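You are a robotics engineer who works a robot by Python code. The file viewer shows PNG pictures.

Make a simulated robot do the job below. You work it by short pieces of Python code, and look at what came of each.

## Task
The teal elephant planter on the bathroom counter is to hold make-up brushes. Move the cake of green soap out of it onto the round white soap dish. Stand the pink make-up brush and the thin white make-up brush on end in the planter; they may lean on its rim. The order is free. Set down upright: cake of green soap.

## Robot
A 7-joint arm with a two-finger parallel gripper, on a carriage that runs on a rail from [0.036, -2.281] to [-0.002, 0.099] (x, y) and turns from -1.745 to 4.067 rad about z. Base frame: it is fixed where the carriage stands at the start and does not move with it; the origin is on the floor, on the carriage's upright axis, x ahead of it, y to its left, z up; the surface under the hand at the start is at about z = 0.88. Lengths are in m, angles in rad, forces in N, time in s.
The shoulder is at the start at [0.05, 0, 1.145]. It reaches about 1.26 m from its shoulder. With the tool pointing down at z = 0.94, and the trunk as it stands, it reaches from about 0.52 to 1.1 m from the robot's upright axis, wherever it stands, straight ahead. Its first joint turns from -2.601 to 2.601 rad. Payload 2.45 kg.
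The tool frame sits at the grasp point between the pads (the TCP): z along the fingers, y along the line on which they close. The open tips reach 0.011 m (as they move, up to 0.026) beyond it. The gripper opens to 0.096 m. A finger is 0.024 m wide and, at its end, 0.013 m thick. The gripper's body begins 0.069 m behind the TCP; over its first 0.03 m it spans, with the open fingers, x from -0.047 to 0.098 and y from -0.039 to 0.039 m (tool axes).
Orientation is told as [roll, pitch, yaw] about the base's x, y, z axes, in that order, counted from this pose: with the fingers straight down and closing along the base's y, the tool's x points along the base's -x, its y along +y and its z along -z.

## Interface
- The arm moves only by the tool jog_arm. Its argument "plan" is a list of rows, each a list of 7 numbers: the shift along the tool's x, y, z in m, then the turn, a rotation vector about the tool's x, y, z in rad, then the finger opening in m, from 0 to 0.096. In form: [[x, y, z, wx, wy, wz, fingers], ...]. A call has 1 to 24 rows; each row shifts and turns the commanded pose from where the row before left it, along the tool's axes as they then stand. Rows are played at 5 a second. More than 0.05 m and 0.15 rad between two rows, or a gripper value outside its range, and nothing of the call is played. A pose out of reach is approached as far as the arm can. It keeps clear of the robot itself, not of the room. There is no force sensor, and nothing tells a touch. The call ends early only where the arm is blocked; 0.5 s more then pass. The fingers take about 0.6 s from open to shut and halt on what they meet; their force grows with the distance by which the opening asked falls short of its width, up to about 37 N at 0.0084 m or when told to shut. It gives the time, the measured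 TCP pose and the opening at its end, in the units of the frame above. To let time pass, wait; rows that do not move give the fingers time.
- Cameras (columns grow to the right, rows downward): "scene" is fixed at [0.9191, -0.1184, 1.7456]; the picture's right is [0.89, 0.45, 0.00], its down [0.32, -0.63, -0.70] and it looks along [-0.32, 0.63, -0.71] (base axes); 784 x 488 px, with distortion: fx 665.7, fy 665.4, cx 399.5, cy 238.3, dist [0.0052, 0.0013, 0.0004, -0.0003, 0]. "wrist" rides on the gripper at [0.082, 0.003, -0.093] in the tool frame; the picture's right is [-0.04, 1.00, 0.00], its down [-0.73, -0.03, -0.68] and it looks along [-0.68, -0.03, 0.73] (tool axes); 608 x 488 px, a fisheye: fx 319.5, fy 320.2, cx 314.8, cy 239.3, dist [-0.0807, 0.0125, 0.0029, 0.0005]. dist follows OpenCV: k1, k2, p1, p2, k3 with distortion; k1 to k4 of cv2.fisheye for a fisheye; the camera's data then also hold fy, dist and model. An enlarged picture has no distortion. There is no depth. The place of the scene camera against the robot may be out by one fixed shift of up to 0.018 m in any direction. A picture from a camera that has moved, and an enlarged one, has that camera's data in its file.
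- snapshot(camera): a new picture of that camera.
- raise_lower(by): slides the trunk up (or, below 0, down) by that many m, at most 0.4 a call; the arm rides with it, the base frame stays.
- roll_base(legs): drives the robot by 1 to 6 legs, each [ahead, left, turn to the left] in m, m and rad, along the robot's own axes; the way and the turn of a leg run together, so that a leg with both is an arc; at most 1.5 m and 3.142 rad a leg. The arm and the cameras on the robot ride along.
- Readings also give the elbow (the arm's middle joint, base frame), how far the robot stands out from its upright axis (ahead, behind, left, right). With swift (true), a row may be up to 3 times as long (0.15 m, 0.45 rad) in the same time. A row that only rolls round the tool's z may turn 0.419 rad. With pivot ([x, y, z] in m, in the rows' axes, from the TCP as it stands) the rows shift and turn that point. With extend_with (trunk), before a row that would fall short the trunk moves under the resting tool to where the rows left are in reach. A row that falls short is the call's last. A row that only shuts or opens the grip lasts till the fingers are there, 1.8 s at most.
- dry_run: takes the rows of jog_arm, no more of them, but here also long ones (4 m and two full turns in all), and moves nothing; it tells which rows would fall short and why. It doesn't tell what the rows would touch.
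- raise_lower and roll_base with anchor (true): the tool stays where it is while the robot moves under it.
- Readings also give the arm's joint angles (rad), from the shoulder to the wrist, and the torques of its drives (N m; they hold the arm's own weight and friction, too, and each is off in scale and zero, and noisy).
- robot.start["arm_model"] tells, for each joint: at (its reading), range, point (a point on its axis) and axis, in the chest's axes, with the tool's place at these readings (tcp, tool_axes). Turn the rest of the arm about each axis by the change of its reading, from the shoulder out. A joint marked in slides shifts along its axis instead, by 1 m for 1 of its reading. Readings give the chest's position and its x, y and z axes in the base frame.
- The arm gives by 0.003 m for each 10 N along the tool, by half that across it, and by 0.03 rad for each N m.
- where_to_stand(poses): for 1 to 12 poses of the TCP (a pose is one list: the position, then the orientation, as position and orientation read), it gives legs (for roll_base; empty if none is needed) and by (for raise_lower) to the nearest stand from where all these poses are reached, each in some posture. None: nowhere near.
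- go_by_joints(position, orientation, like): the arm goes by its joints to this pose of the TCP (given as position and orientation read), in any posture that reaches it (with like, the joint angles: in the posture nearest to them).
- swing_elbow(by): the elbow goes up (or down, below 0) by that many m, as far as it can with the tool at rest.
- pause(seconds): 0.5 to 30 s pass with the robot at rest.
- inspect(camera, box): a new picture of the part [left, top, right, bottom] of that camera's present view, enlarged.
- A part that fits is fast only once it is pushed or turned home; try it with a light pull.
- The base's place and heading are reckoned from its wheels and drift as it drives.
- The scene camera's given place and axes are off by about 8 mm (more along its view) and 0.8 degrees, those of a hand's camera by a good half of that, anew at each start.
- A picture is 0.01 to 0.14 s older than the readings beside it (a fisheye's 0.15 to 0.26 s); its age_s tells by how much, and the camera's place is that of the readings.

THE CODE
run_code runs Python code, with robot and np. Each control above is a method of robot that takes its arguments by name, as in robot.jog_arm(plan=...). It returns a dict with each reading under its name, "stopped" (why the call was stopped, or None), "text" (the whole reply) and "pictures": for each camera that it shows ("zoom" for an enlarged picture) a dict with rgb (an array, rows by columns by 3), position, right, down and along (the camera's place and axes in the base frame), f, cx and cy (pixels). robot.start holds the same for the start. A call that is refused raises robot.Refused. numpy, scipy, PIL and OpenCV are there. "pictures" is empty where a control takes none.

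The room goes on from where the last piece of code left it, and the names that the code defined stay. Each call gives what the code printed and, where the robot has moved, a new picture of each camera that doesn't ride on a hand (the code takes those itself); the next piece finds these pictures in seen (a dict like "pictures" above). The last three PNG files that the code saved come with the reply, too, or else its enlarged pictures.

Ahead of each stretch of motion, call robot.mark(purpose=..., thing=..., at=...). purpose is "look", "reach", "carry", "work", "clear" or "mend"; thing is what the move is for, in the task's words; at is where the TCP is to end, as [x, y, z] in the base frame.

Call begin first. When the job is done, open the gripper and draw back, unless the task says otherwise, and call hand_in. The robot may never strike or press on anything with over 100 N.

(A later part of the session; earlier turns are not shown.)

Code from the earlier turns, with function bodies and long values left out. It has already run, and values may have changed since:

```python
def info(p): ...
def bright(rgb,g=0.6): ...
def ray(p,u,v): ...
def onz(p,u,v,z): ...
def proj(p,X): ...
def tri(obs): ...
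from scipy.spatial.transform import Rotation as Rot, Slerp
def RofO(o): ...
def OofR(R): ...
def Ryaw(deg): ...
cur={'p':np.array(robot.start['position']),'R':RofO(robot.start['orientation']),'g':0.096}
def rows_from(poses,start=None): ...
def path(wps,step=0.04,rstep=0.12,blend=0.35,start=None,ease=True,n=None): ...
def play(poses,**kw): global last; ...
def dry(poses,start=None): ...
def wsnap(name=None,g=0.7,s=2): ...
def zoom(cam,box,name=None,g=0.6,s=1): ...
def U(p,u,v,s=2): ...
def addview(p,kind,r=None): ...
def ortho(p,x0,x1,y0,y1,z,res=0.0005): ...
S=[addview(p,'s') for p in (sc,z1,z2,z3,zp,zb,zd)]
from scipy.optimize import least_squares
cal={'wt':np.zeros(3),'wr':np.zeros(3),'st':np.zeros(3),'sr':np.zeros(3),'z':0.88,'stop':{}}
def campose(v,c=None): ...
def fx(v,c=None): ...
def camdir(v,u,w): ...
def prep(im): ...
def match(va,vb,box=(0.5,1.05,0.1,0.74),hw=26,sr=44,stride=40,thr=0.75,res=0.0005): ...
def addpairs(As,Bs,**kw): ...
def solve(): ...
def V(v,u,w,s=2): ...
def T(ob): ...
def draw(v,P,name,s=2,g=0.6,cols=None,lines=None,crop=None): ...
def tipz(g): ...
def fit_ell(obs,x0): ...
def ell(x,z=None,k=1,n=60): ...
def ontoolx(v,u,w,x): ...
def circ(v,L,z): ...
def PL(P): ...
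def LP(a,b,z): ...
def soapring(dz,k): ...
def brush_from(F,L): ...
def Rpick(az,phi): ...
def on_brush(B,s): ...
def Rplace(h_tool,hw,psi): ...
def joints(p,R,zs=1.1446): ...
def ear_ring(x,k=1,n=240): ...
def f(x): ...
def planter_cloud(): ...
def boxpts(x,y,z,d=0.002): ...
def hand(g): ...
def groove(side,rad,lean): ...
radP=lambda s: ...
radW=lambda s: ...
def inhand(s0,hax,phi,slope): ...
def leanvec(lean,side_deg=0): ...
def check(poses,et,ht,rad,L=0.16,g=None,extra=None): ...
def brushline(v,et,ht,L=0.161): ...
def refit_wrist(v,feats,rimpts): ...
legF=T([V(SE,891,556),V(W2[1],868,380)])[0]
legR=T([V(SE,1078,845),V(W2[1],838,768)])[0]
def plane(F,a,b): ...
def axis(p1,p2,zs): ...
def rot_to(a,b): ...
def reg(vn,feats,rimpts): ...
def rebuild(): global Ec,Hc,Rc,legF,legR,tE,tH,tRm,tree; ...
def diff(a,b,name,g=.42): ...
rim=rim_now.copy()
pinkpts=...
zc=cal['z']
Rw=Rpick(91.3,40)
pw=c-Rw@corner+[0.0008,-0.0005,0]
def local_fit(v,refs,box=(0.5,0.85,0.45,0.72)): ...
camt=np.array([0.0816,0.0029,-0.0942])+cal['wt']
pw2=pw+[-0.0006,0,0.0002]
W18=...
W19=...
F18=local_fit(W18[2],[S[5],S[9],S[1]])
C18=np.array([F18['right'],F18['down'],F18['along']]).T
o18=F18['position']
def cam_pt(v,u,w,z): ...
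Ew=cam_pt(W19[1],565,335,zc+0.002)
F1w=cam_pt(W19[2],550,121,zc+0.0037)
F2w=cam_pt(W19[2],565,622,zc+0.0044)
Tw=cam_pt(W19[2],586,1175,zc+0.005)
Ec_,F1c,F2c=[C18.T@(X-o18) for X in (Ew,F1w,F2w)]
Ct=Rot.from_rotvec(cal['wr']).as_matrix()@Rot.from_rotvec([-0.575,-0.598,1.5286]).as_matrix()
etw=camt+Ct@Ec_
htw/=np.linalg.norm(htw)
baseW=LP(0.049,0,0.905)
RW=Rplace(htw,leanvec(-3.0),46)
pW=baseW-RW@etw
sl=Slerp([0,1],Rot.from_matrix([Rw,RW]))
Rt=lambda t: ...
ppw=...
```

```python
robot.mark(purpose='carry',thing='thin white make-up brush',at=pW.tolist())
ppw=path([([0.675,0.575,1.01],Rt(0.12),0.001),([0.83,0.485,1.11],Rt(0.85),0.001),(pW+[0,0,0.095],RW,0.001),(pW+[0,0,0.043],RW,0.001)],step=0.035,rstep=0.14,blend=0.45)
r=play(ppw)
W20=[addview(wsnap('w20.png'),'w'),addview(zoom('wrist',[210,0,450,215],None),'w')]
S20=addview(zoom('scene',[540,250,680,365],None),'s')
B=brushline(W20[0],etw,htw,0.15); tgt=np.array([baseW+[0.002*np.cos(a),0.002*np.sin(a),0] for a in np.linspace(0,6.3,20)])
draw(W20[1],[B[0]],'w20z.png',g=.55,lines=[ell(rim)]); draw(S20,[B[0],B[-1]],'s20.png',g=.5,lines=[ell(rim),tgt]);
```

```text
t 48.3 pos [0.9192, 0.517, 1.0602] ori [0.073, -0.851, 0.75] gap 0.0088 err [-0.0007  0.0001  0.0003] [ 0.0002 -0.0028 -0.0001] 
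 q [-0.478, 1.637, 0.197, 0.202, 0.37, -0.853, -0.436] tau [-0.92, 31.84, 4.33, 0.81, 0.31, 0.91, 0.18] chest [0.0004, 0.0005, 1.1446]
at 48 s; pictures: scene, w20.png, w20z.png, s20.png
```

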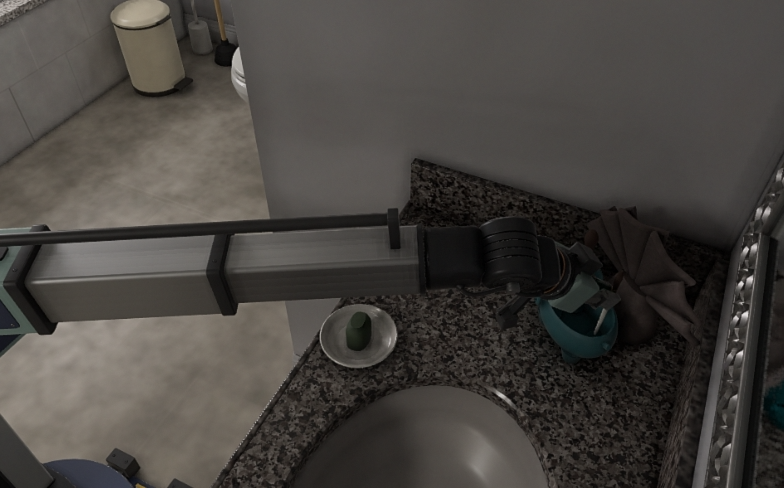

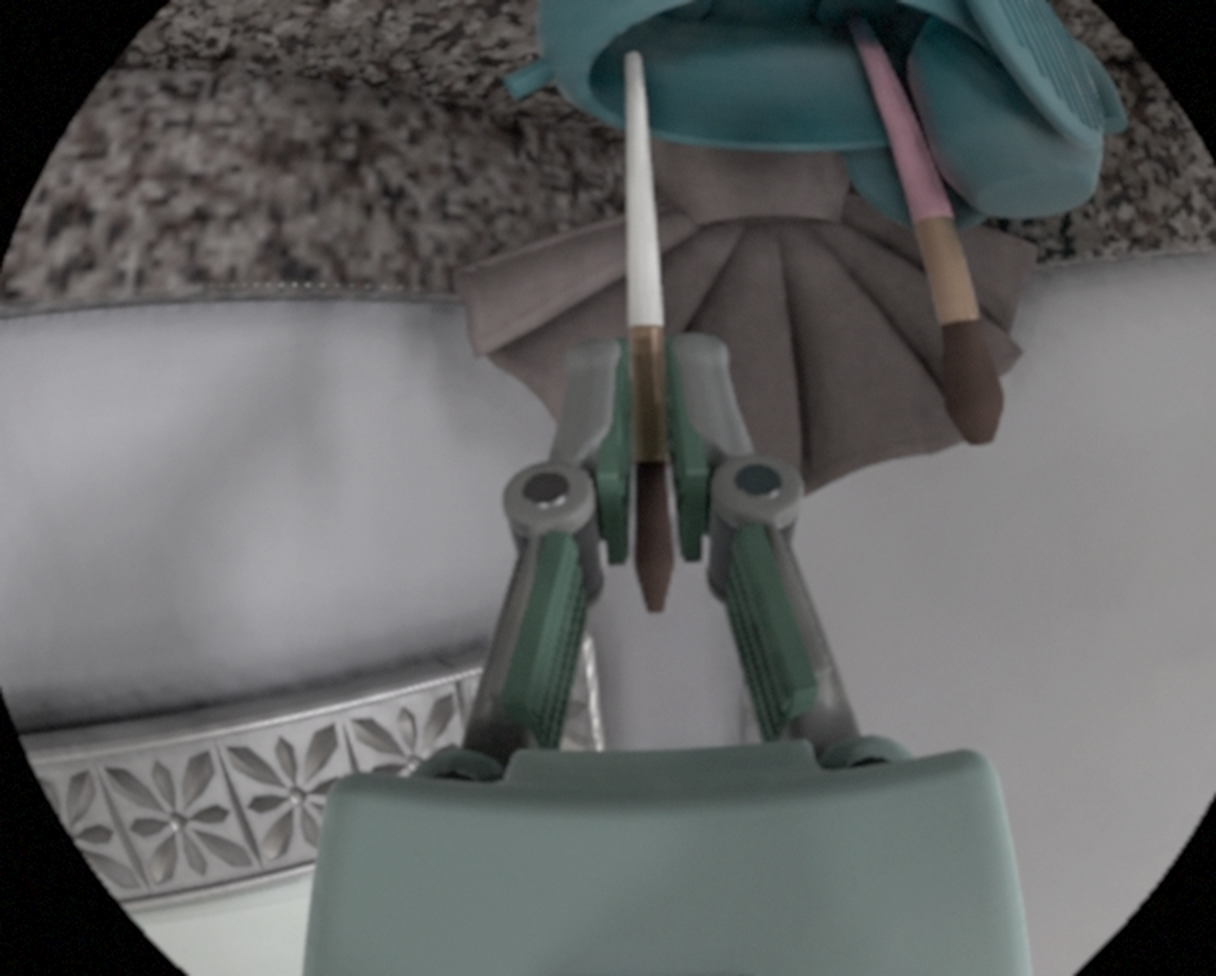

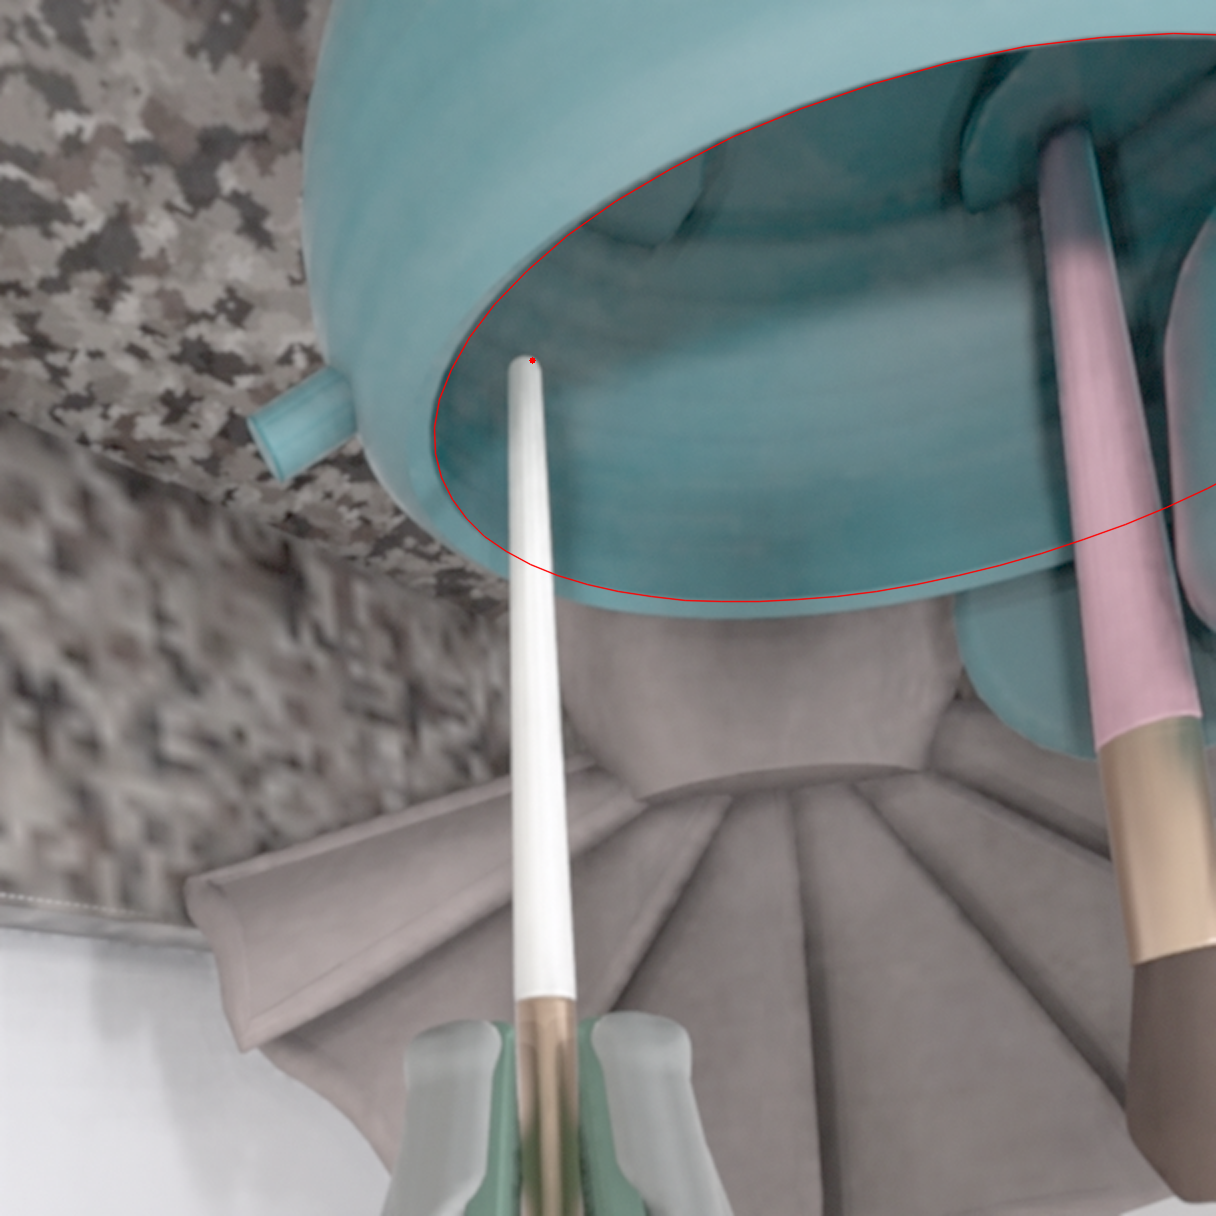

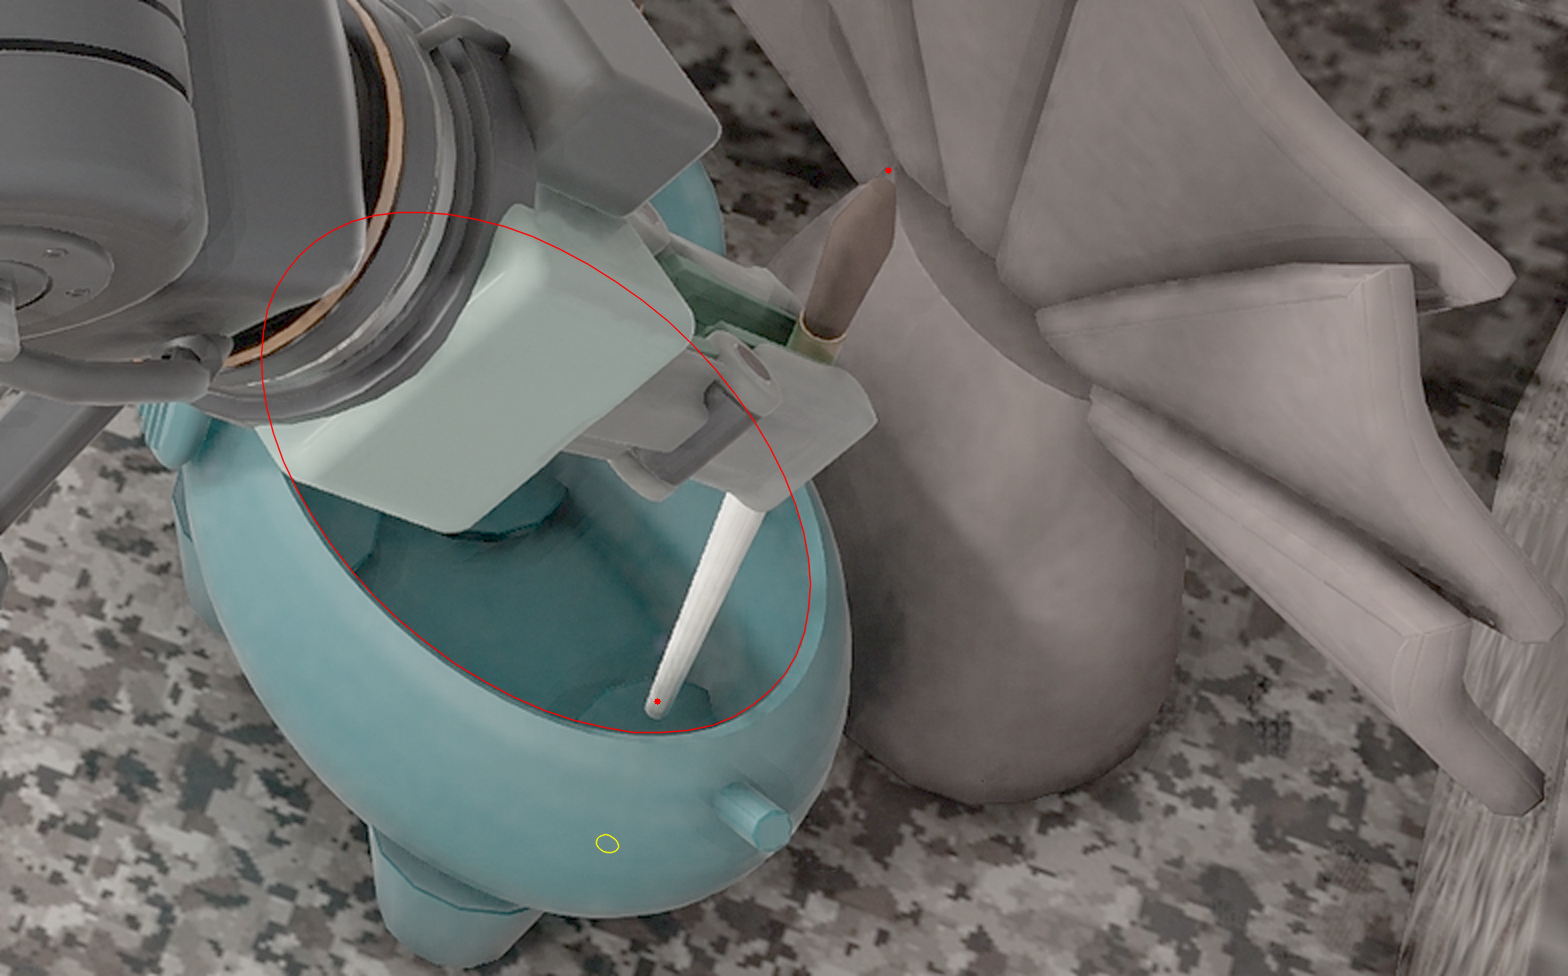

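```python
F20=refit_wrist(W20[1],[((655,246),legR),((975,210),legF)],[(433,440),(470,330),(600,212),(800,108),(1050,44),(480,530),(730,600),(950,574)])
tipW,e=tri([(fx(S20),655/2,712/2),(F20,525/2,363/2)]); print('tip',PL(tipW),e,'pred',PL(B[0]))
F=dict(F20); Cc=np.array([F20['right'],F20['down'],F20['along']]).T; print('tip by in-hand model',PL(F20['position']+Cc@Ec_),'fer2',PL(F20['position']+Cc@F2c))
A=axis(plane(F20,(525,375),(546,998)),plane(fx(S20),(657,707),(826,329)),[0.95,1.06]); dd=A[-1]-A[0]; print(np.degrees(np.arctan2(dd[:2],dd[2])),A)
print('commanded tip',PL(cur['p']+cur['R']@etw))
```

```text
shift [-0.0003 -0.0001  0.0004] res [-0.1  0.1  0.   0.2  0.3  0.4  0.   0.1 -0.4 -0.3 -0.3 -0.1  0.1 -0.3
 -0.2 -0.1  0.3]
tip [ 0.0501 -0.0013  0.9488] [0.001, 0.001] pred [ 0.0487 -0.0002  0.9483]
tip by in-hand model [0.0496 0.0004 0.9484] fer2 [0.0556 0.0001 1.0625]
[2.9227 0.3038] [[ 0.0496 -0.0005  0.95  ]
 [ 0.0552  0.0001  1.06  ]]
commanded tip [ 0.049 -0.     0.948]
at 48 s; pictures: none, as the robot has not moved
```

```python
pW2=pW+(LP(-0.0006,0.0003,0)-LP(0,0,0))+[0,0,0.0012]
robot.mark(purpose='carry',thing='thin white make-up brush',at=pW2.tolist())
r=play([(pW2+[0,0,dz],RW,0.001) for dz in (0.031,0.016,0.006,0.0015,0)])
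W21=[addview(wsnap('w21.png'),'w'),addview(zoom('wrist',[210,0,450,215],None),'w')]
S21=addview(zoom('scene',[540,250,680,365],None),'s')
draw(W21[1],[],'w21z.png',g=.55,lines=[ell(rim)]); draw(S21,[],'s21.png',g=.5,lines=[ell(rim),tgt]);
```

```text
t 49.7 pos [0.9206, 0.518, 1.0176] ori [0.073, -0.851, 0.75] gap 0.0088 err [ 0.001   0.0005 -0.0005] [ 0.0002 -0.0028 -0.0001] 
 q [-0.48, 1.588, 0.197, 0.201, 0.386, -0.808, -0.457] tau [-0.36, 31.78, 2.41, 0.05, 0.54, 0.87, 0.17] chest [0.0004, 0.0005, 1.1446]
at 50 s; pictures: scene, w21.png, w21z.png, s21.png
```

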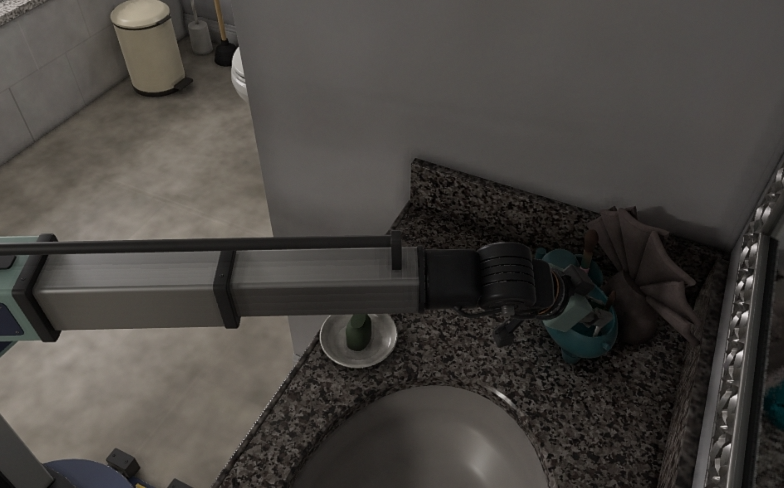

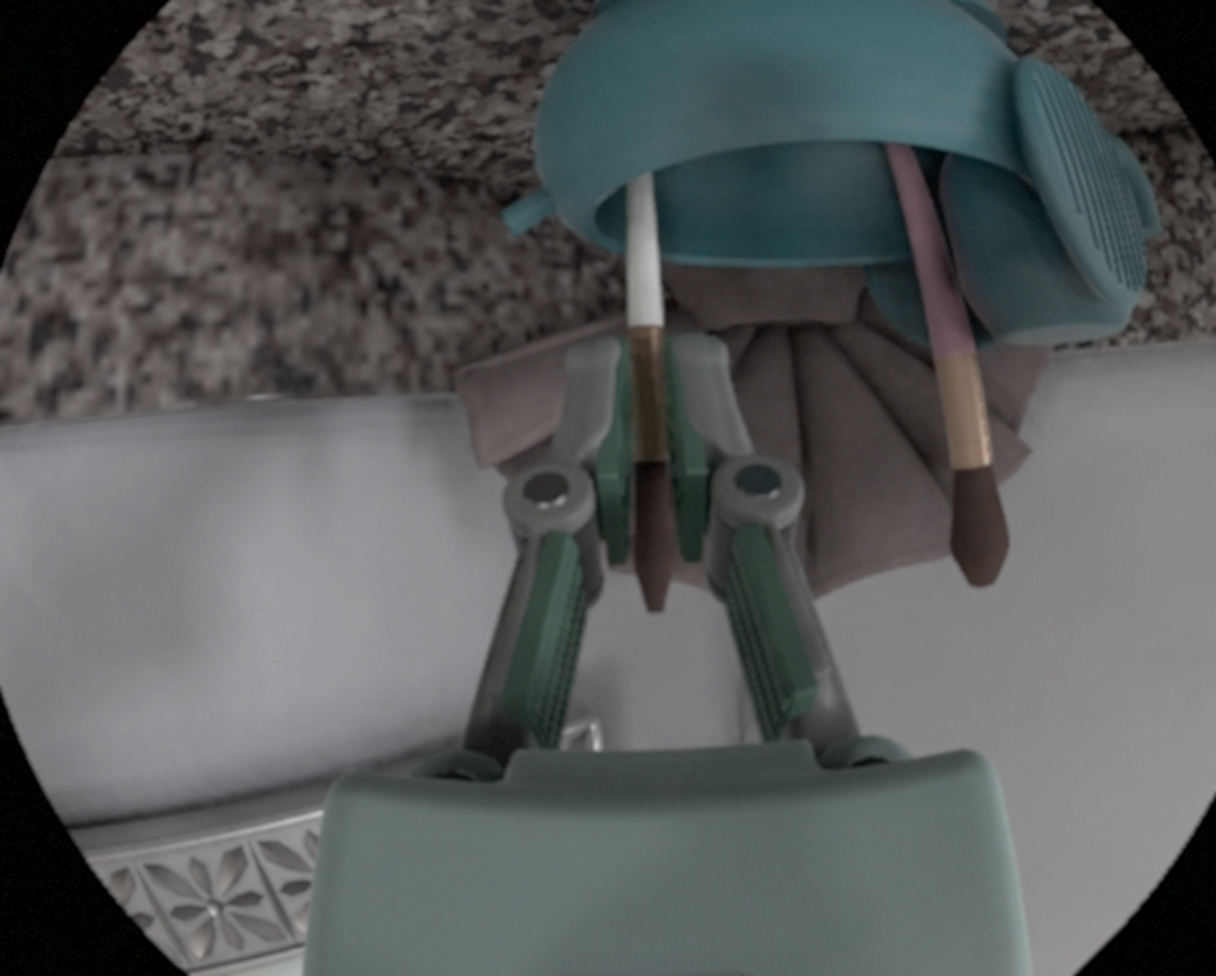

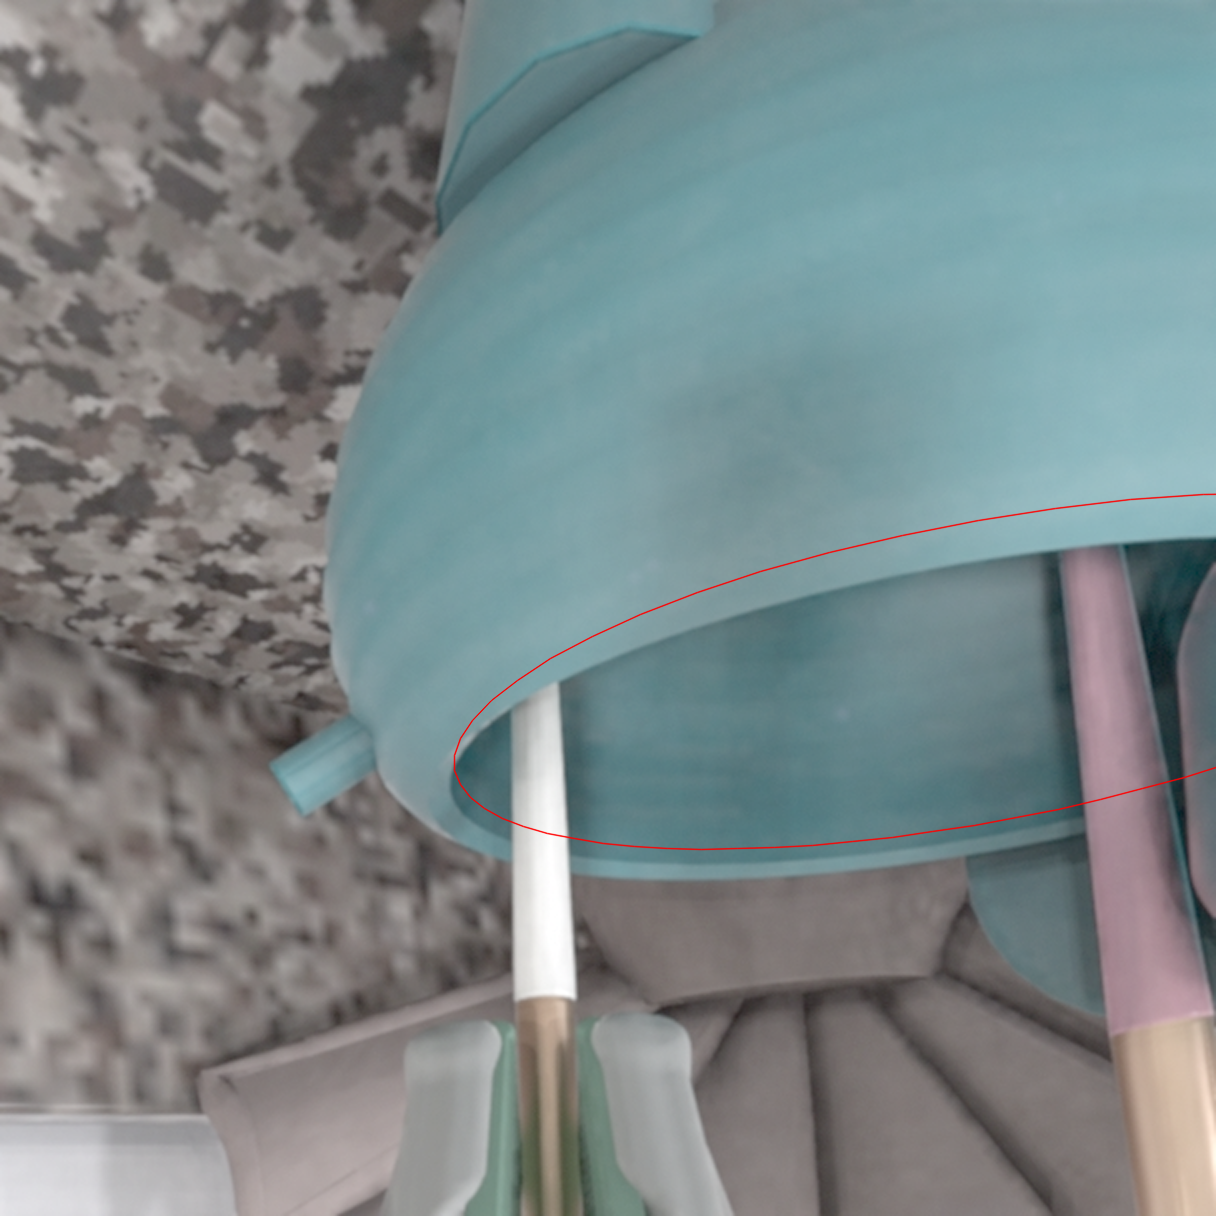

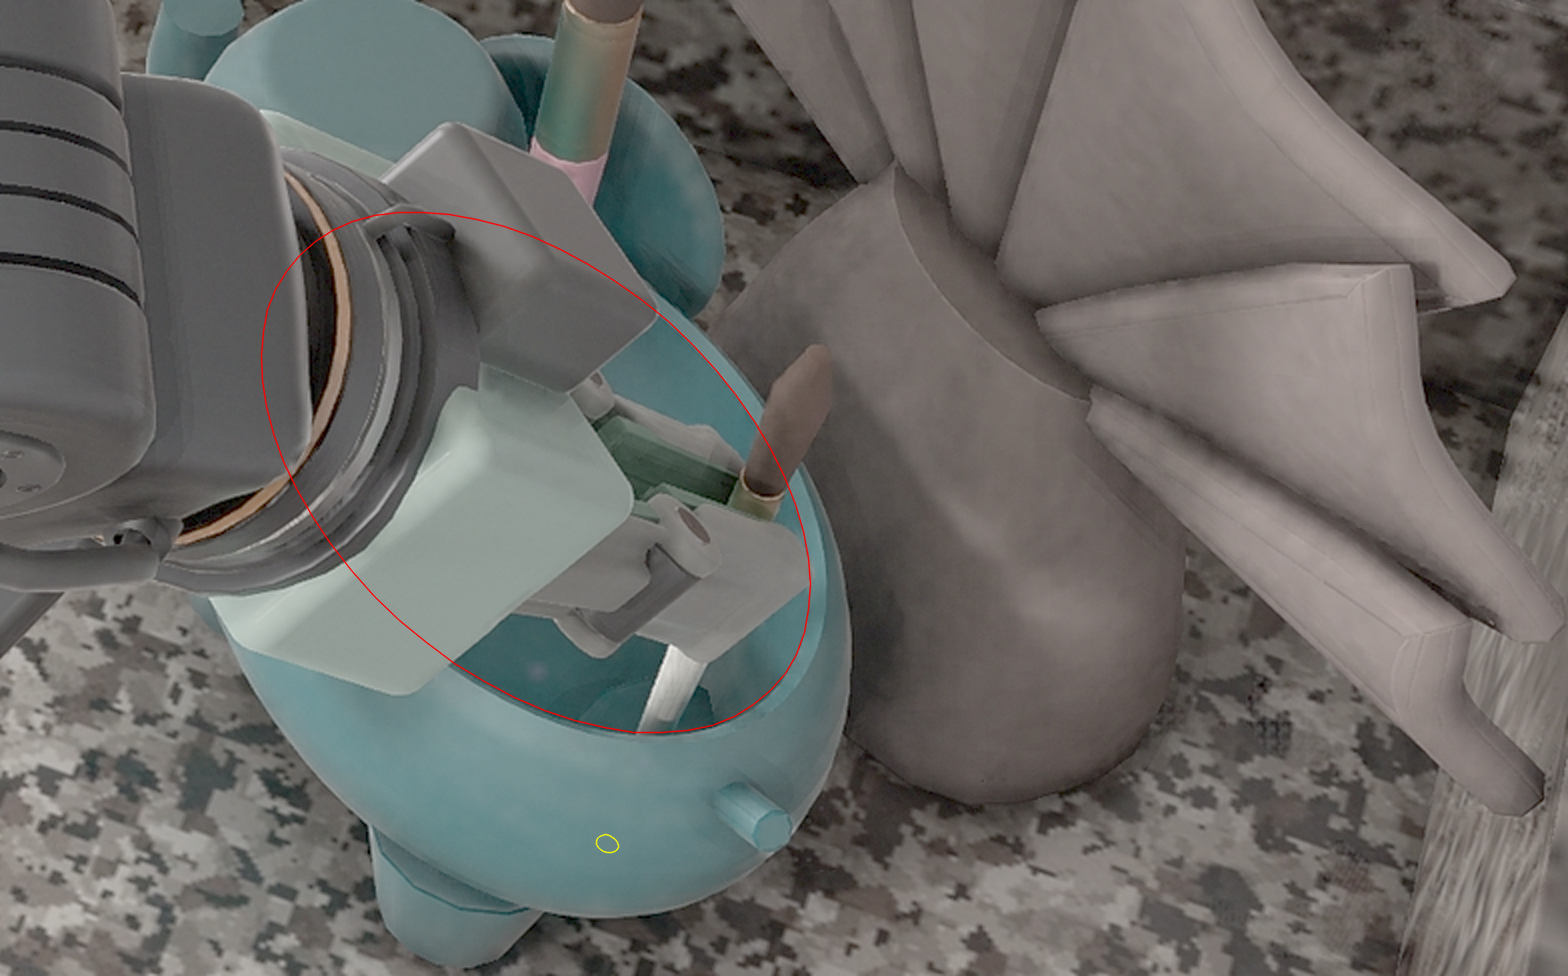

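```python
def refit2(v,rimpts,sig=0.004):
    F=fx(v); o0=np.array(F['position'])
    def f(x):
        r=[]
        for u,w in rimpts:
            _,d=ray(F,(u+.5)/2-.5,(w+.5)/2-.5); P=o0+x+d*(rim[2]-(o0+x)[2])/d[2]; a,b,_=PL(P); k=np.hypot(a/rim[3],b/rim[4]); r.append((k-1)*np.hypot(a,b)/k/0.0005)
        return np.r_[r,x/sig]
    s=least_squares(f,np.zeros(3)); print('shift',s.x,'res',np.round(s.fun,1)); F=dict(F); F['position']=o0+s.x; return F
rp21=[(451,785),(480,735),(600,665),(800,598),(1000,559),(1200,539),(485,830),(600,861),(750,867),(950,847),(1060,826)]
F21=refit2(W21[1],rp21); Cc=np.array([F21['right'],F21['down'],F21['along']]).T
print('tip',PL(F21['position']+Cc@Ec_),'fer2',PL(F21['position']+Cc@F2c))
print('fer2 tri',PL(tri([(fx(S21),764/2,484/2),(dict(F21,f=W19[2]['f'],cx=W19[2]['cx'],cy=W19[2]['cy']),565/2,622/2)])[0]))
print('shift seen by scene',[(proj(fx(S21),tipW+d+(F20['position']*0))*2) for d in ([0,0,0],)], proj(fx(S20),LP(0.0552,0,1.0625))*2, proj(fx(S21),LP(0.0548,0.0003,1.0625-0.0418))*2)
```

```text
shift [-0.0022 -0.0015 -0.0022] res [ 0.5  1.   0.2 -0.1 -0.8 -0.3 -0.8 -1.2  0.5  0.7 -0.1 -0.5 -0.4 -0.6]
tip [ 0.0483 -0.0001  0.9042] fer2 [ 0.0541 -0.0003  1.0184]
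fer2 tri [ 0.0547 -0.0009  1.0181]
shift seen by scene [array([[655.8726, 706.3559]])] [[832.4797 309.9445]] [[772.6332 469.1153]]
at 50 s; pictures: none, as the robot has not moved
```

```python
robot.mark(purpose='clear',thing='thin white make-up brush',at=pW2.tolist())
r=play([(pW2,RW,g) for g in (0.013,0.020,0.028,0.038)])
r=robot.pause(seconds=1); last=r
W22=[addview(wsnap('w22.png'),'w'),addview(zoom('wrist',[210,0,450,215],'w22z.png',.55,2),'w'),addview(zoom('wrist',[255,150,395,310],None),'w')]
S22=addview(zoom('scene',[540,250,680,365],'s22.png',.5,2),'s')
```

```text
t 51.1 pos [0.9206, 0.518, 1.0175] ori [0.073, -0.851, 0.75] gap 0.038 err [ 0.001   0.0005 -0.0006] [ 0.0002 -0.0028 -0.0001] 
 q [-0.48, 1.588, 0.197, 0.201, 0.386, -0.808, -0.457] tau [0.01, 31.68, 2.13, 0.22, 0.43, 0.83, 0.11] chest [0.0004, 0.0005, 1.1446]
at 52 s; pictures: scene, w22.png, w22z.png, s22.png
```

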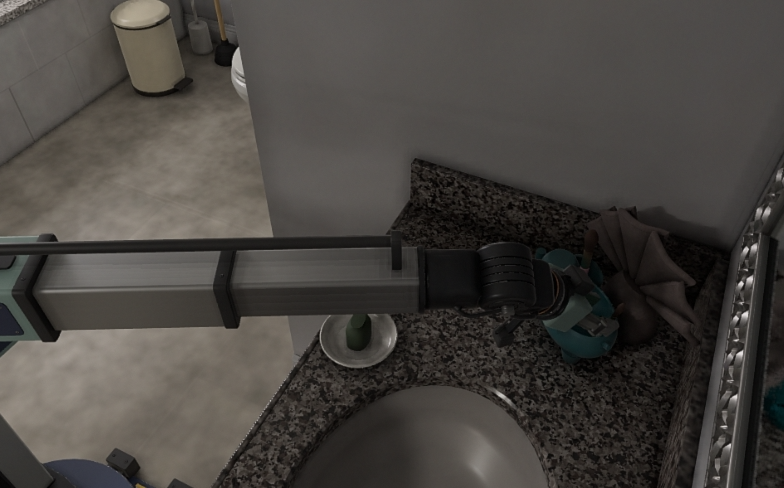

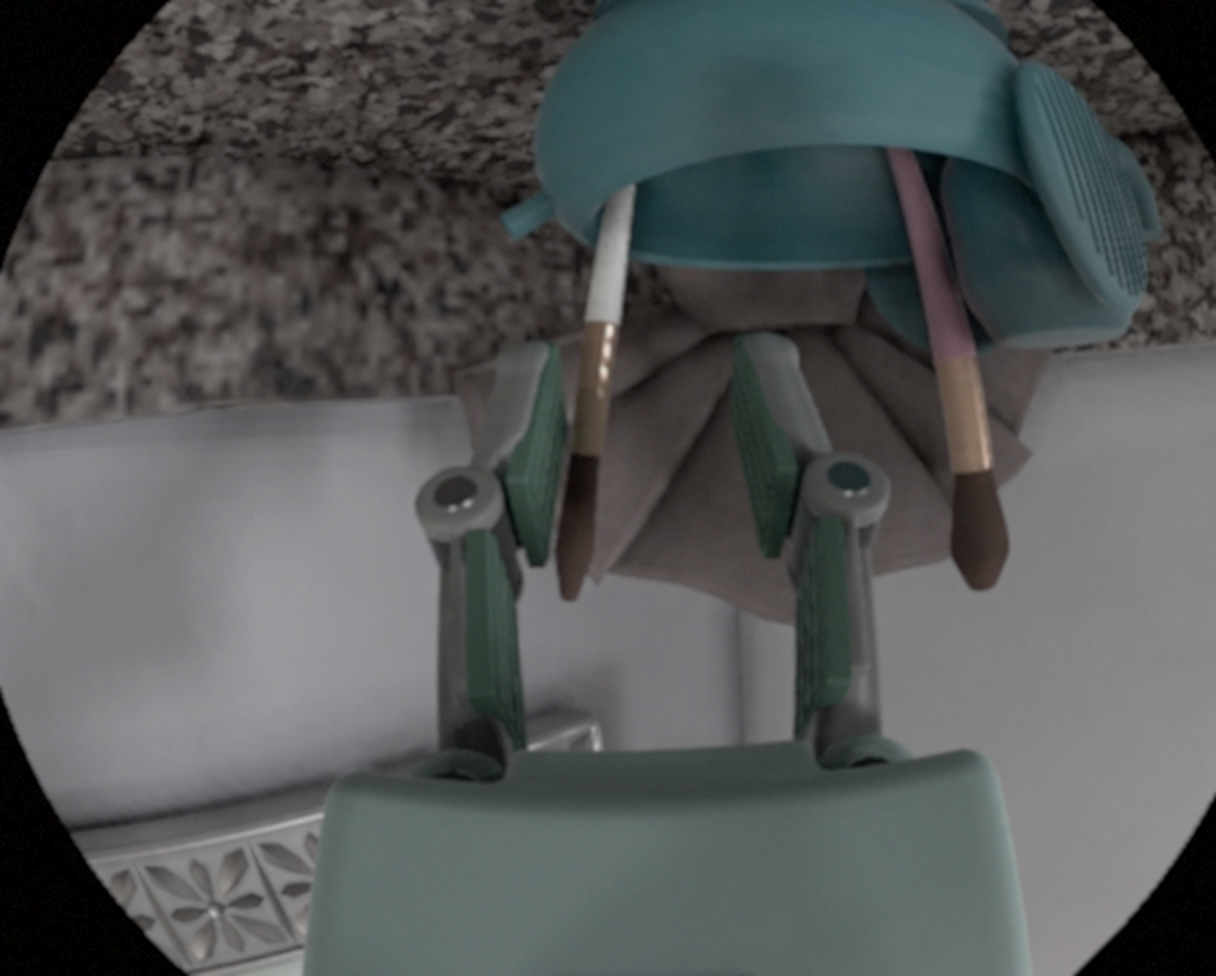

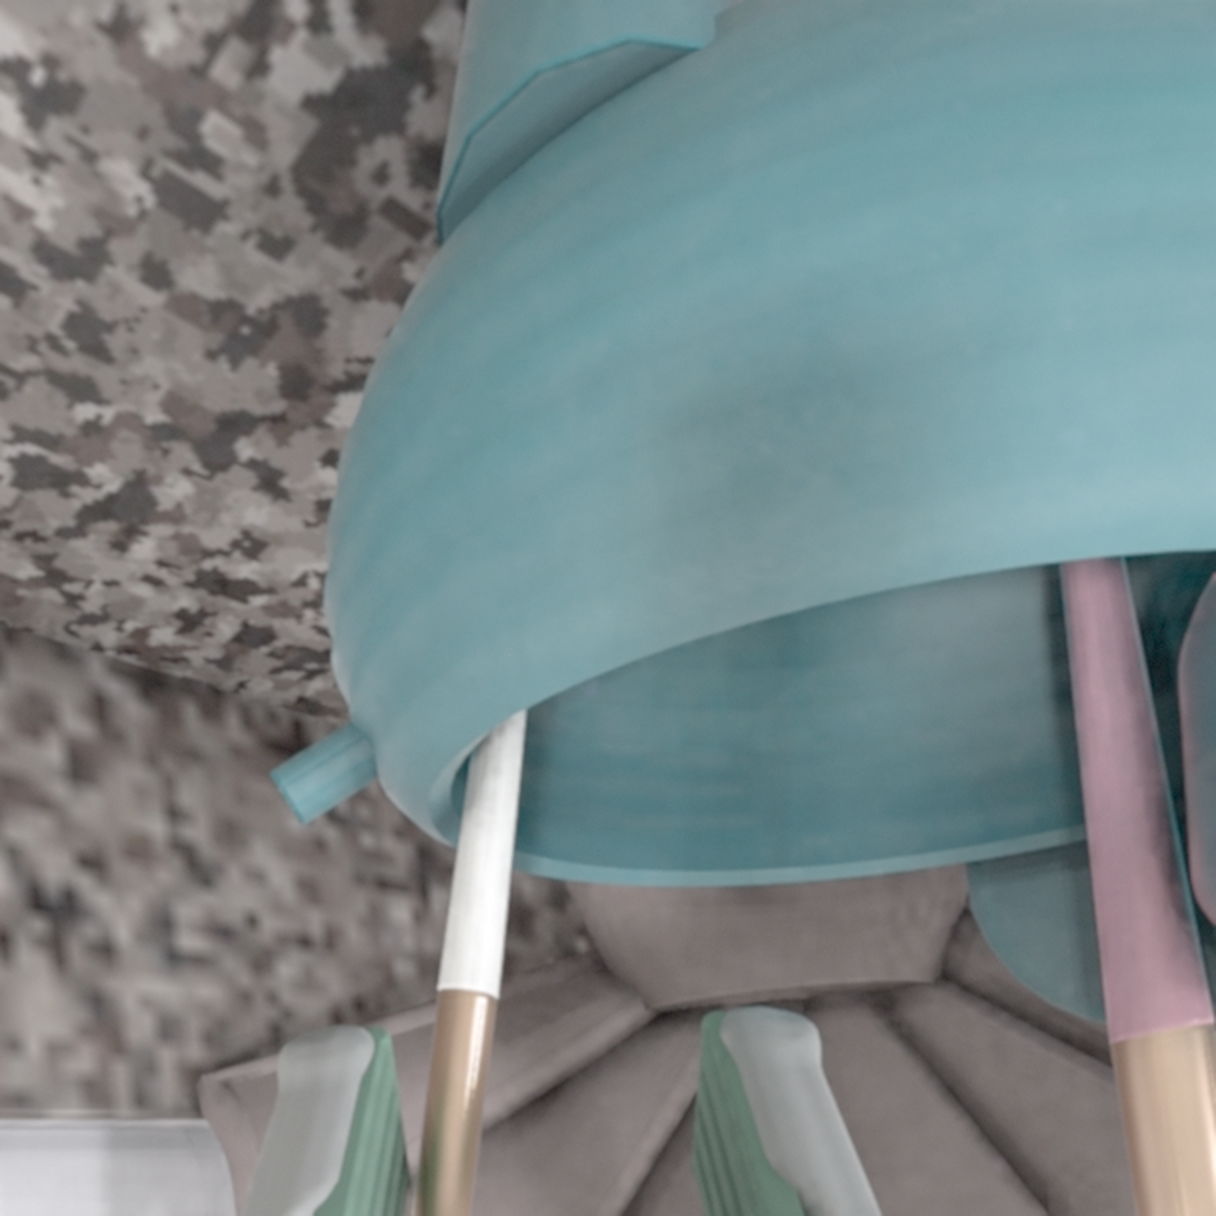

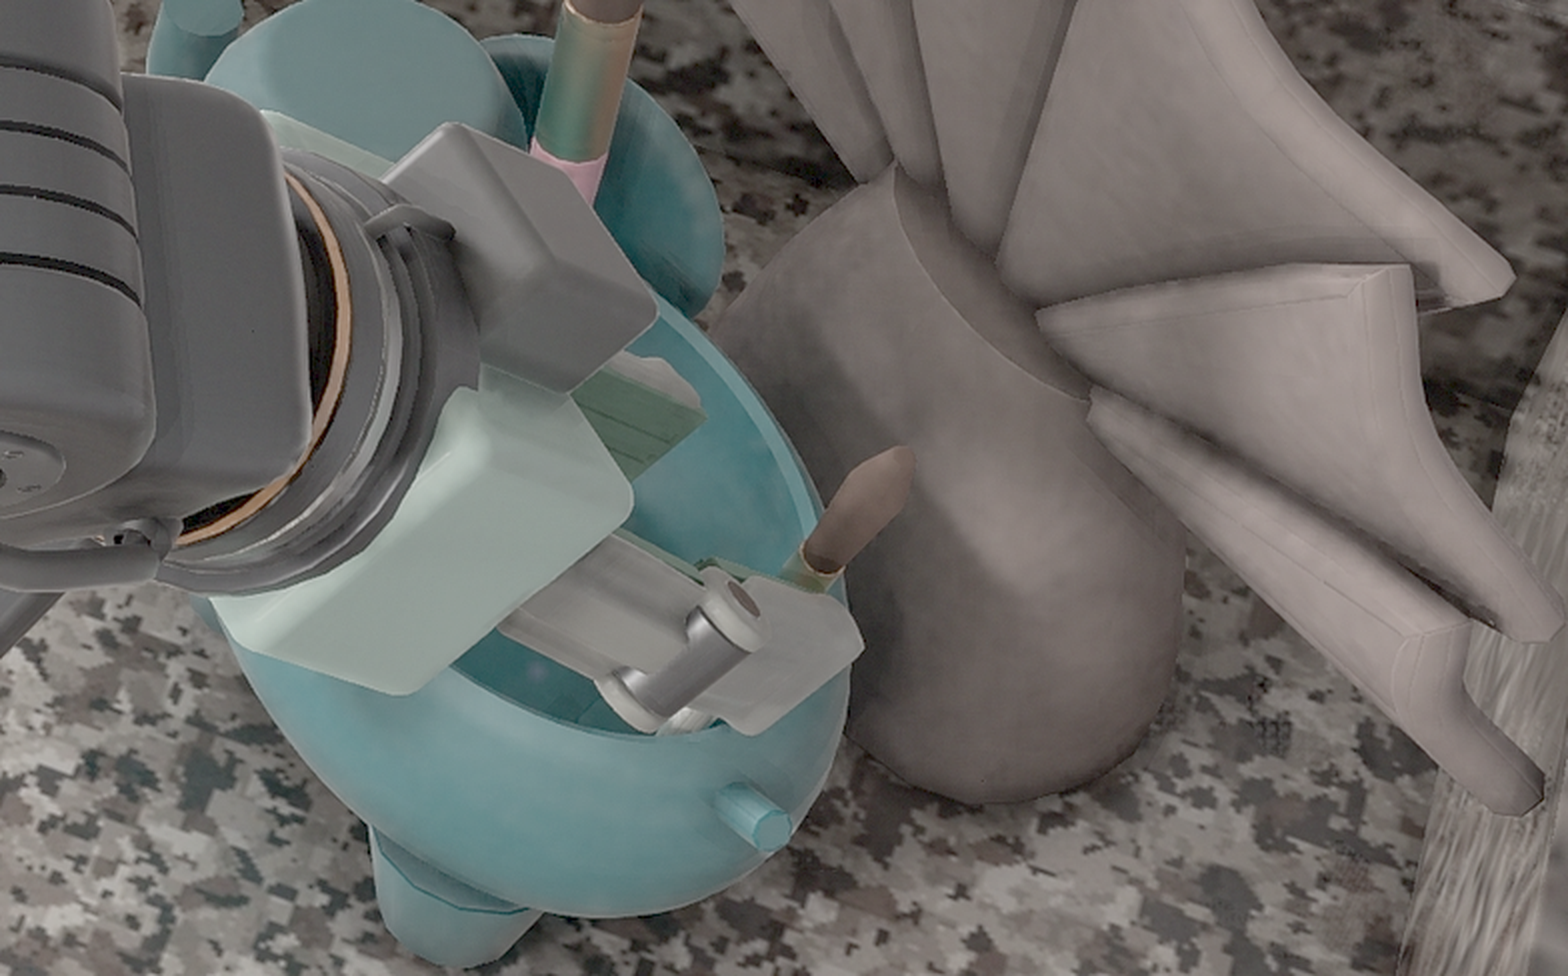

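```python
rp22=[(451,793),(600,677),(800,611),(1000,571),(1200,552),(600,867),(750,873),(950,853),(1060,832)]
F22=refit2(W22[1],rp22)
im=draw(W22[2],[],'w22zz.png',g=.6)
def white_state(Fw,vz,f1px,upx,vs,s_f2):
    # ferrule start from the wrist ray, ferrule end from the scene ray, both on the wrist plane
    n,dp=plane(Fw,f1px,upx); o,d=ray(fx(vs),(s_f2[0]+.5)/2-.5,(s_f2[1]+.5)/2-.5); X2=o+d*(dp-n@o)/(n@d)
    o,d=ray(Fw,(f1px[0]+.5)/2-.5,(f1px[1]+.5)/2-.5); return PL(X2),o,d
X2,o,d=white_state(F22,None,(468,994),(494,760),S22,(820,563)); print('fer2',X2)
for b1 in (-0.002,0,0.002):
    t=(b1-PL(o)[1])/(PL(o+d)-PL(o))[1]; X1=PL(o+d*t); h=(X1-X2); L=np.linalg.norm(h); h/=L; print(b1,'fer1',X1,round(L,4),'tip',X1+h*0.0824,'lean',np.degrees(np.arctan2(-h[:2],-h[2])),'at rim',X1+h*(rim[2]-X1[2])/h[2])
```

```text
shift [-0.0028 -0.0021 -0.003 ] res [ 0.9  0.1 -0.3 -0.3 -0.1 -1.6  0.5  0.7 -0.2 -0.7 -0.5 -0.7]
fer2 [0.0684 0.0037 1.0105]
-0.002 fer1 [ 0.0626 -0.002   0.9842] 0.0275 tip [ 0.0452 -0.019   0.9055] lean [12.4644 12.1794] at rim [ 0.057  -0.0075  0.9586]
0 fer1 [0.0627 0.     0.9838] 0.0275 tip [ 0.0456 -0.011   0.904 ] lean [12.0797  7.8221] at rim [ 0.0573 -0.0035  0.9586]
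0.002 fer1 [0.0628 0.002  0.9834] 0.0277 tip [ 0.0461 -0.0029  0.9029] lean [11.7059  3.5115] at rim [0.0577 0.0005 0.9586]
at 52 s; pictures: w22zz.png
```

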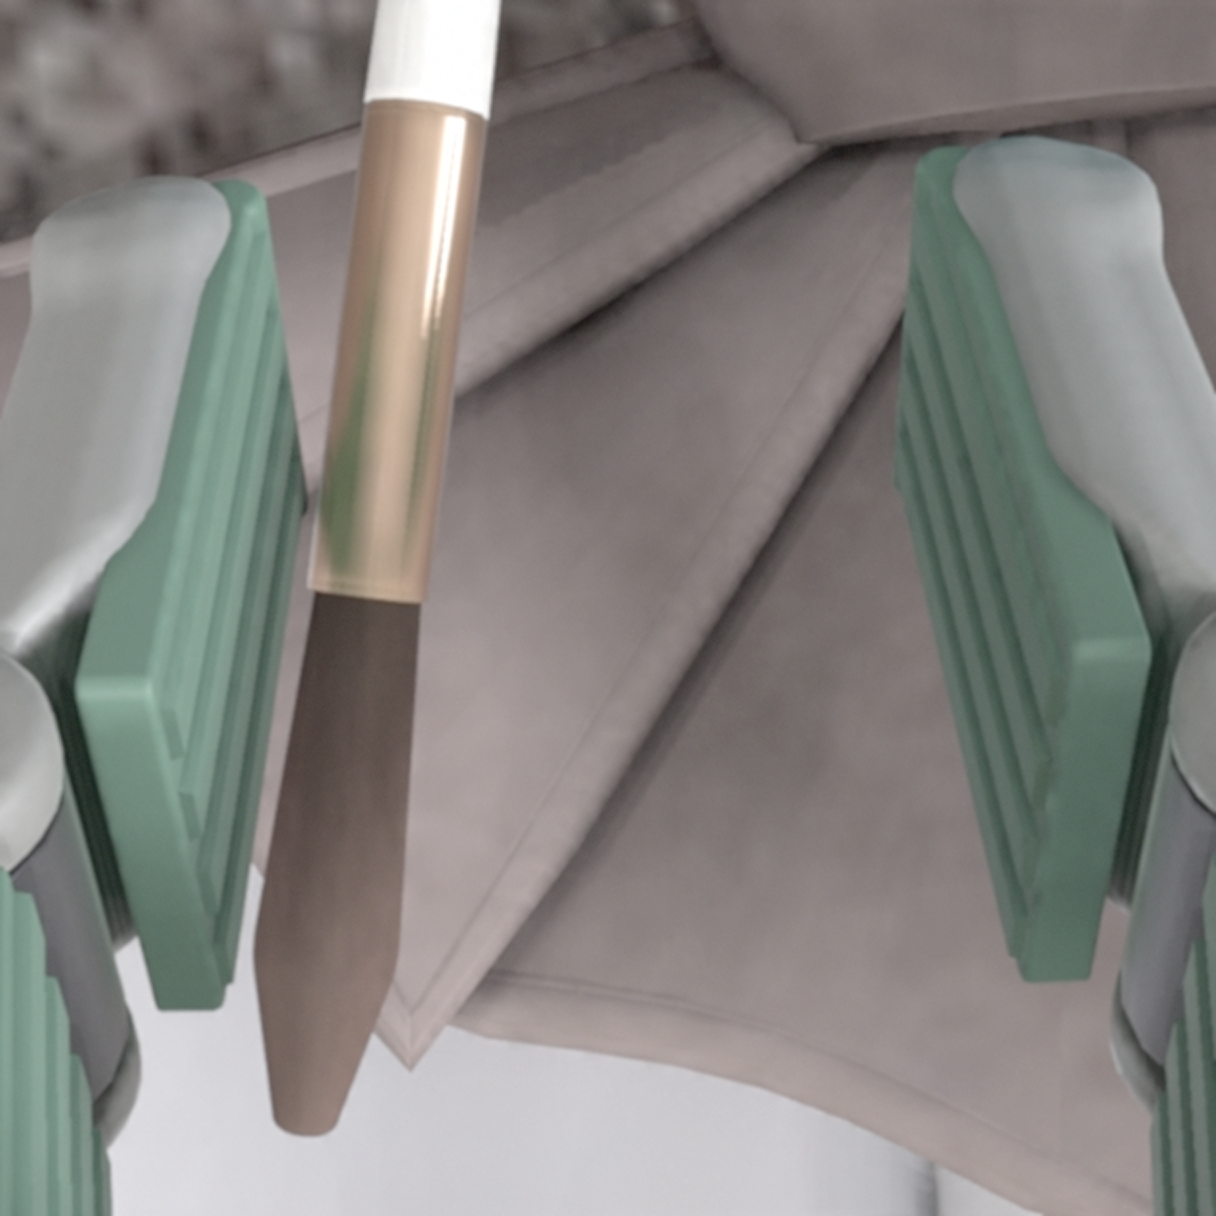

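```python
robot.mark(purpose='clear',thing='thin white make-up brush',at=pW2.tolist())
r=play([(pW2,RW,g) for g in (0.045,0.054)])
r=robot.pause(seconds=1); last=r
W23=[addview(wsnap('w23.png'),'w'),addview(zoom('wrist',[255,150,395,310],'w23zz.png',.6,2),'w'),addview(zoom('wrist',[210,0,450,215]),'w')]
S23=addview(zoom('scene',[540,250,680,365],'s23.png',.5,2),'s')
```

```text
t 52.8 pos [0.9206, 0.518, 1.0176] ori [0.073, -0.851, 0.75] gap 0.0541 err [ 0.001   0.0005 -0.0005] [ 0.0002 -0.0028 -0.0001] 
 q [-0.48, 1.588, 0.197, 0.201, 0.386, -0.808, -0.457] tau [-0.29, 31.72, 2.56, -0.73, 0.57, 0.83, 0.14] chest [0.0004, 0.0005, 1.1446]
at 54 s; pictures: scene, w23.png, w23zz.png, s23.png
```

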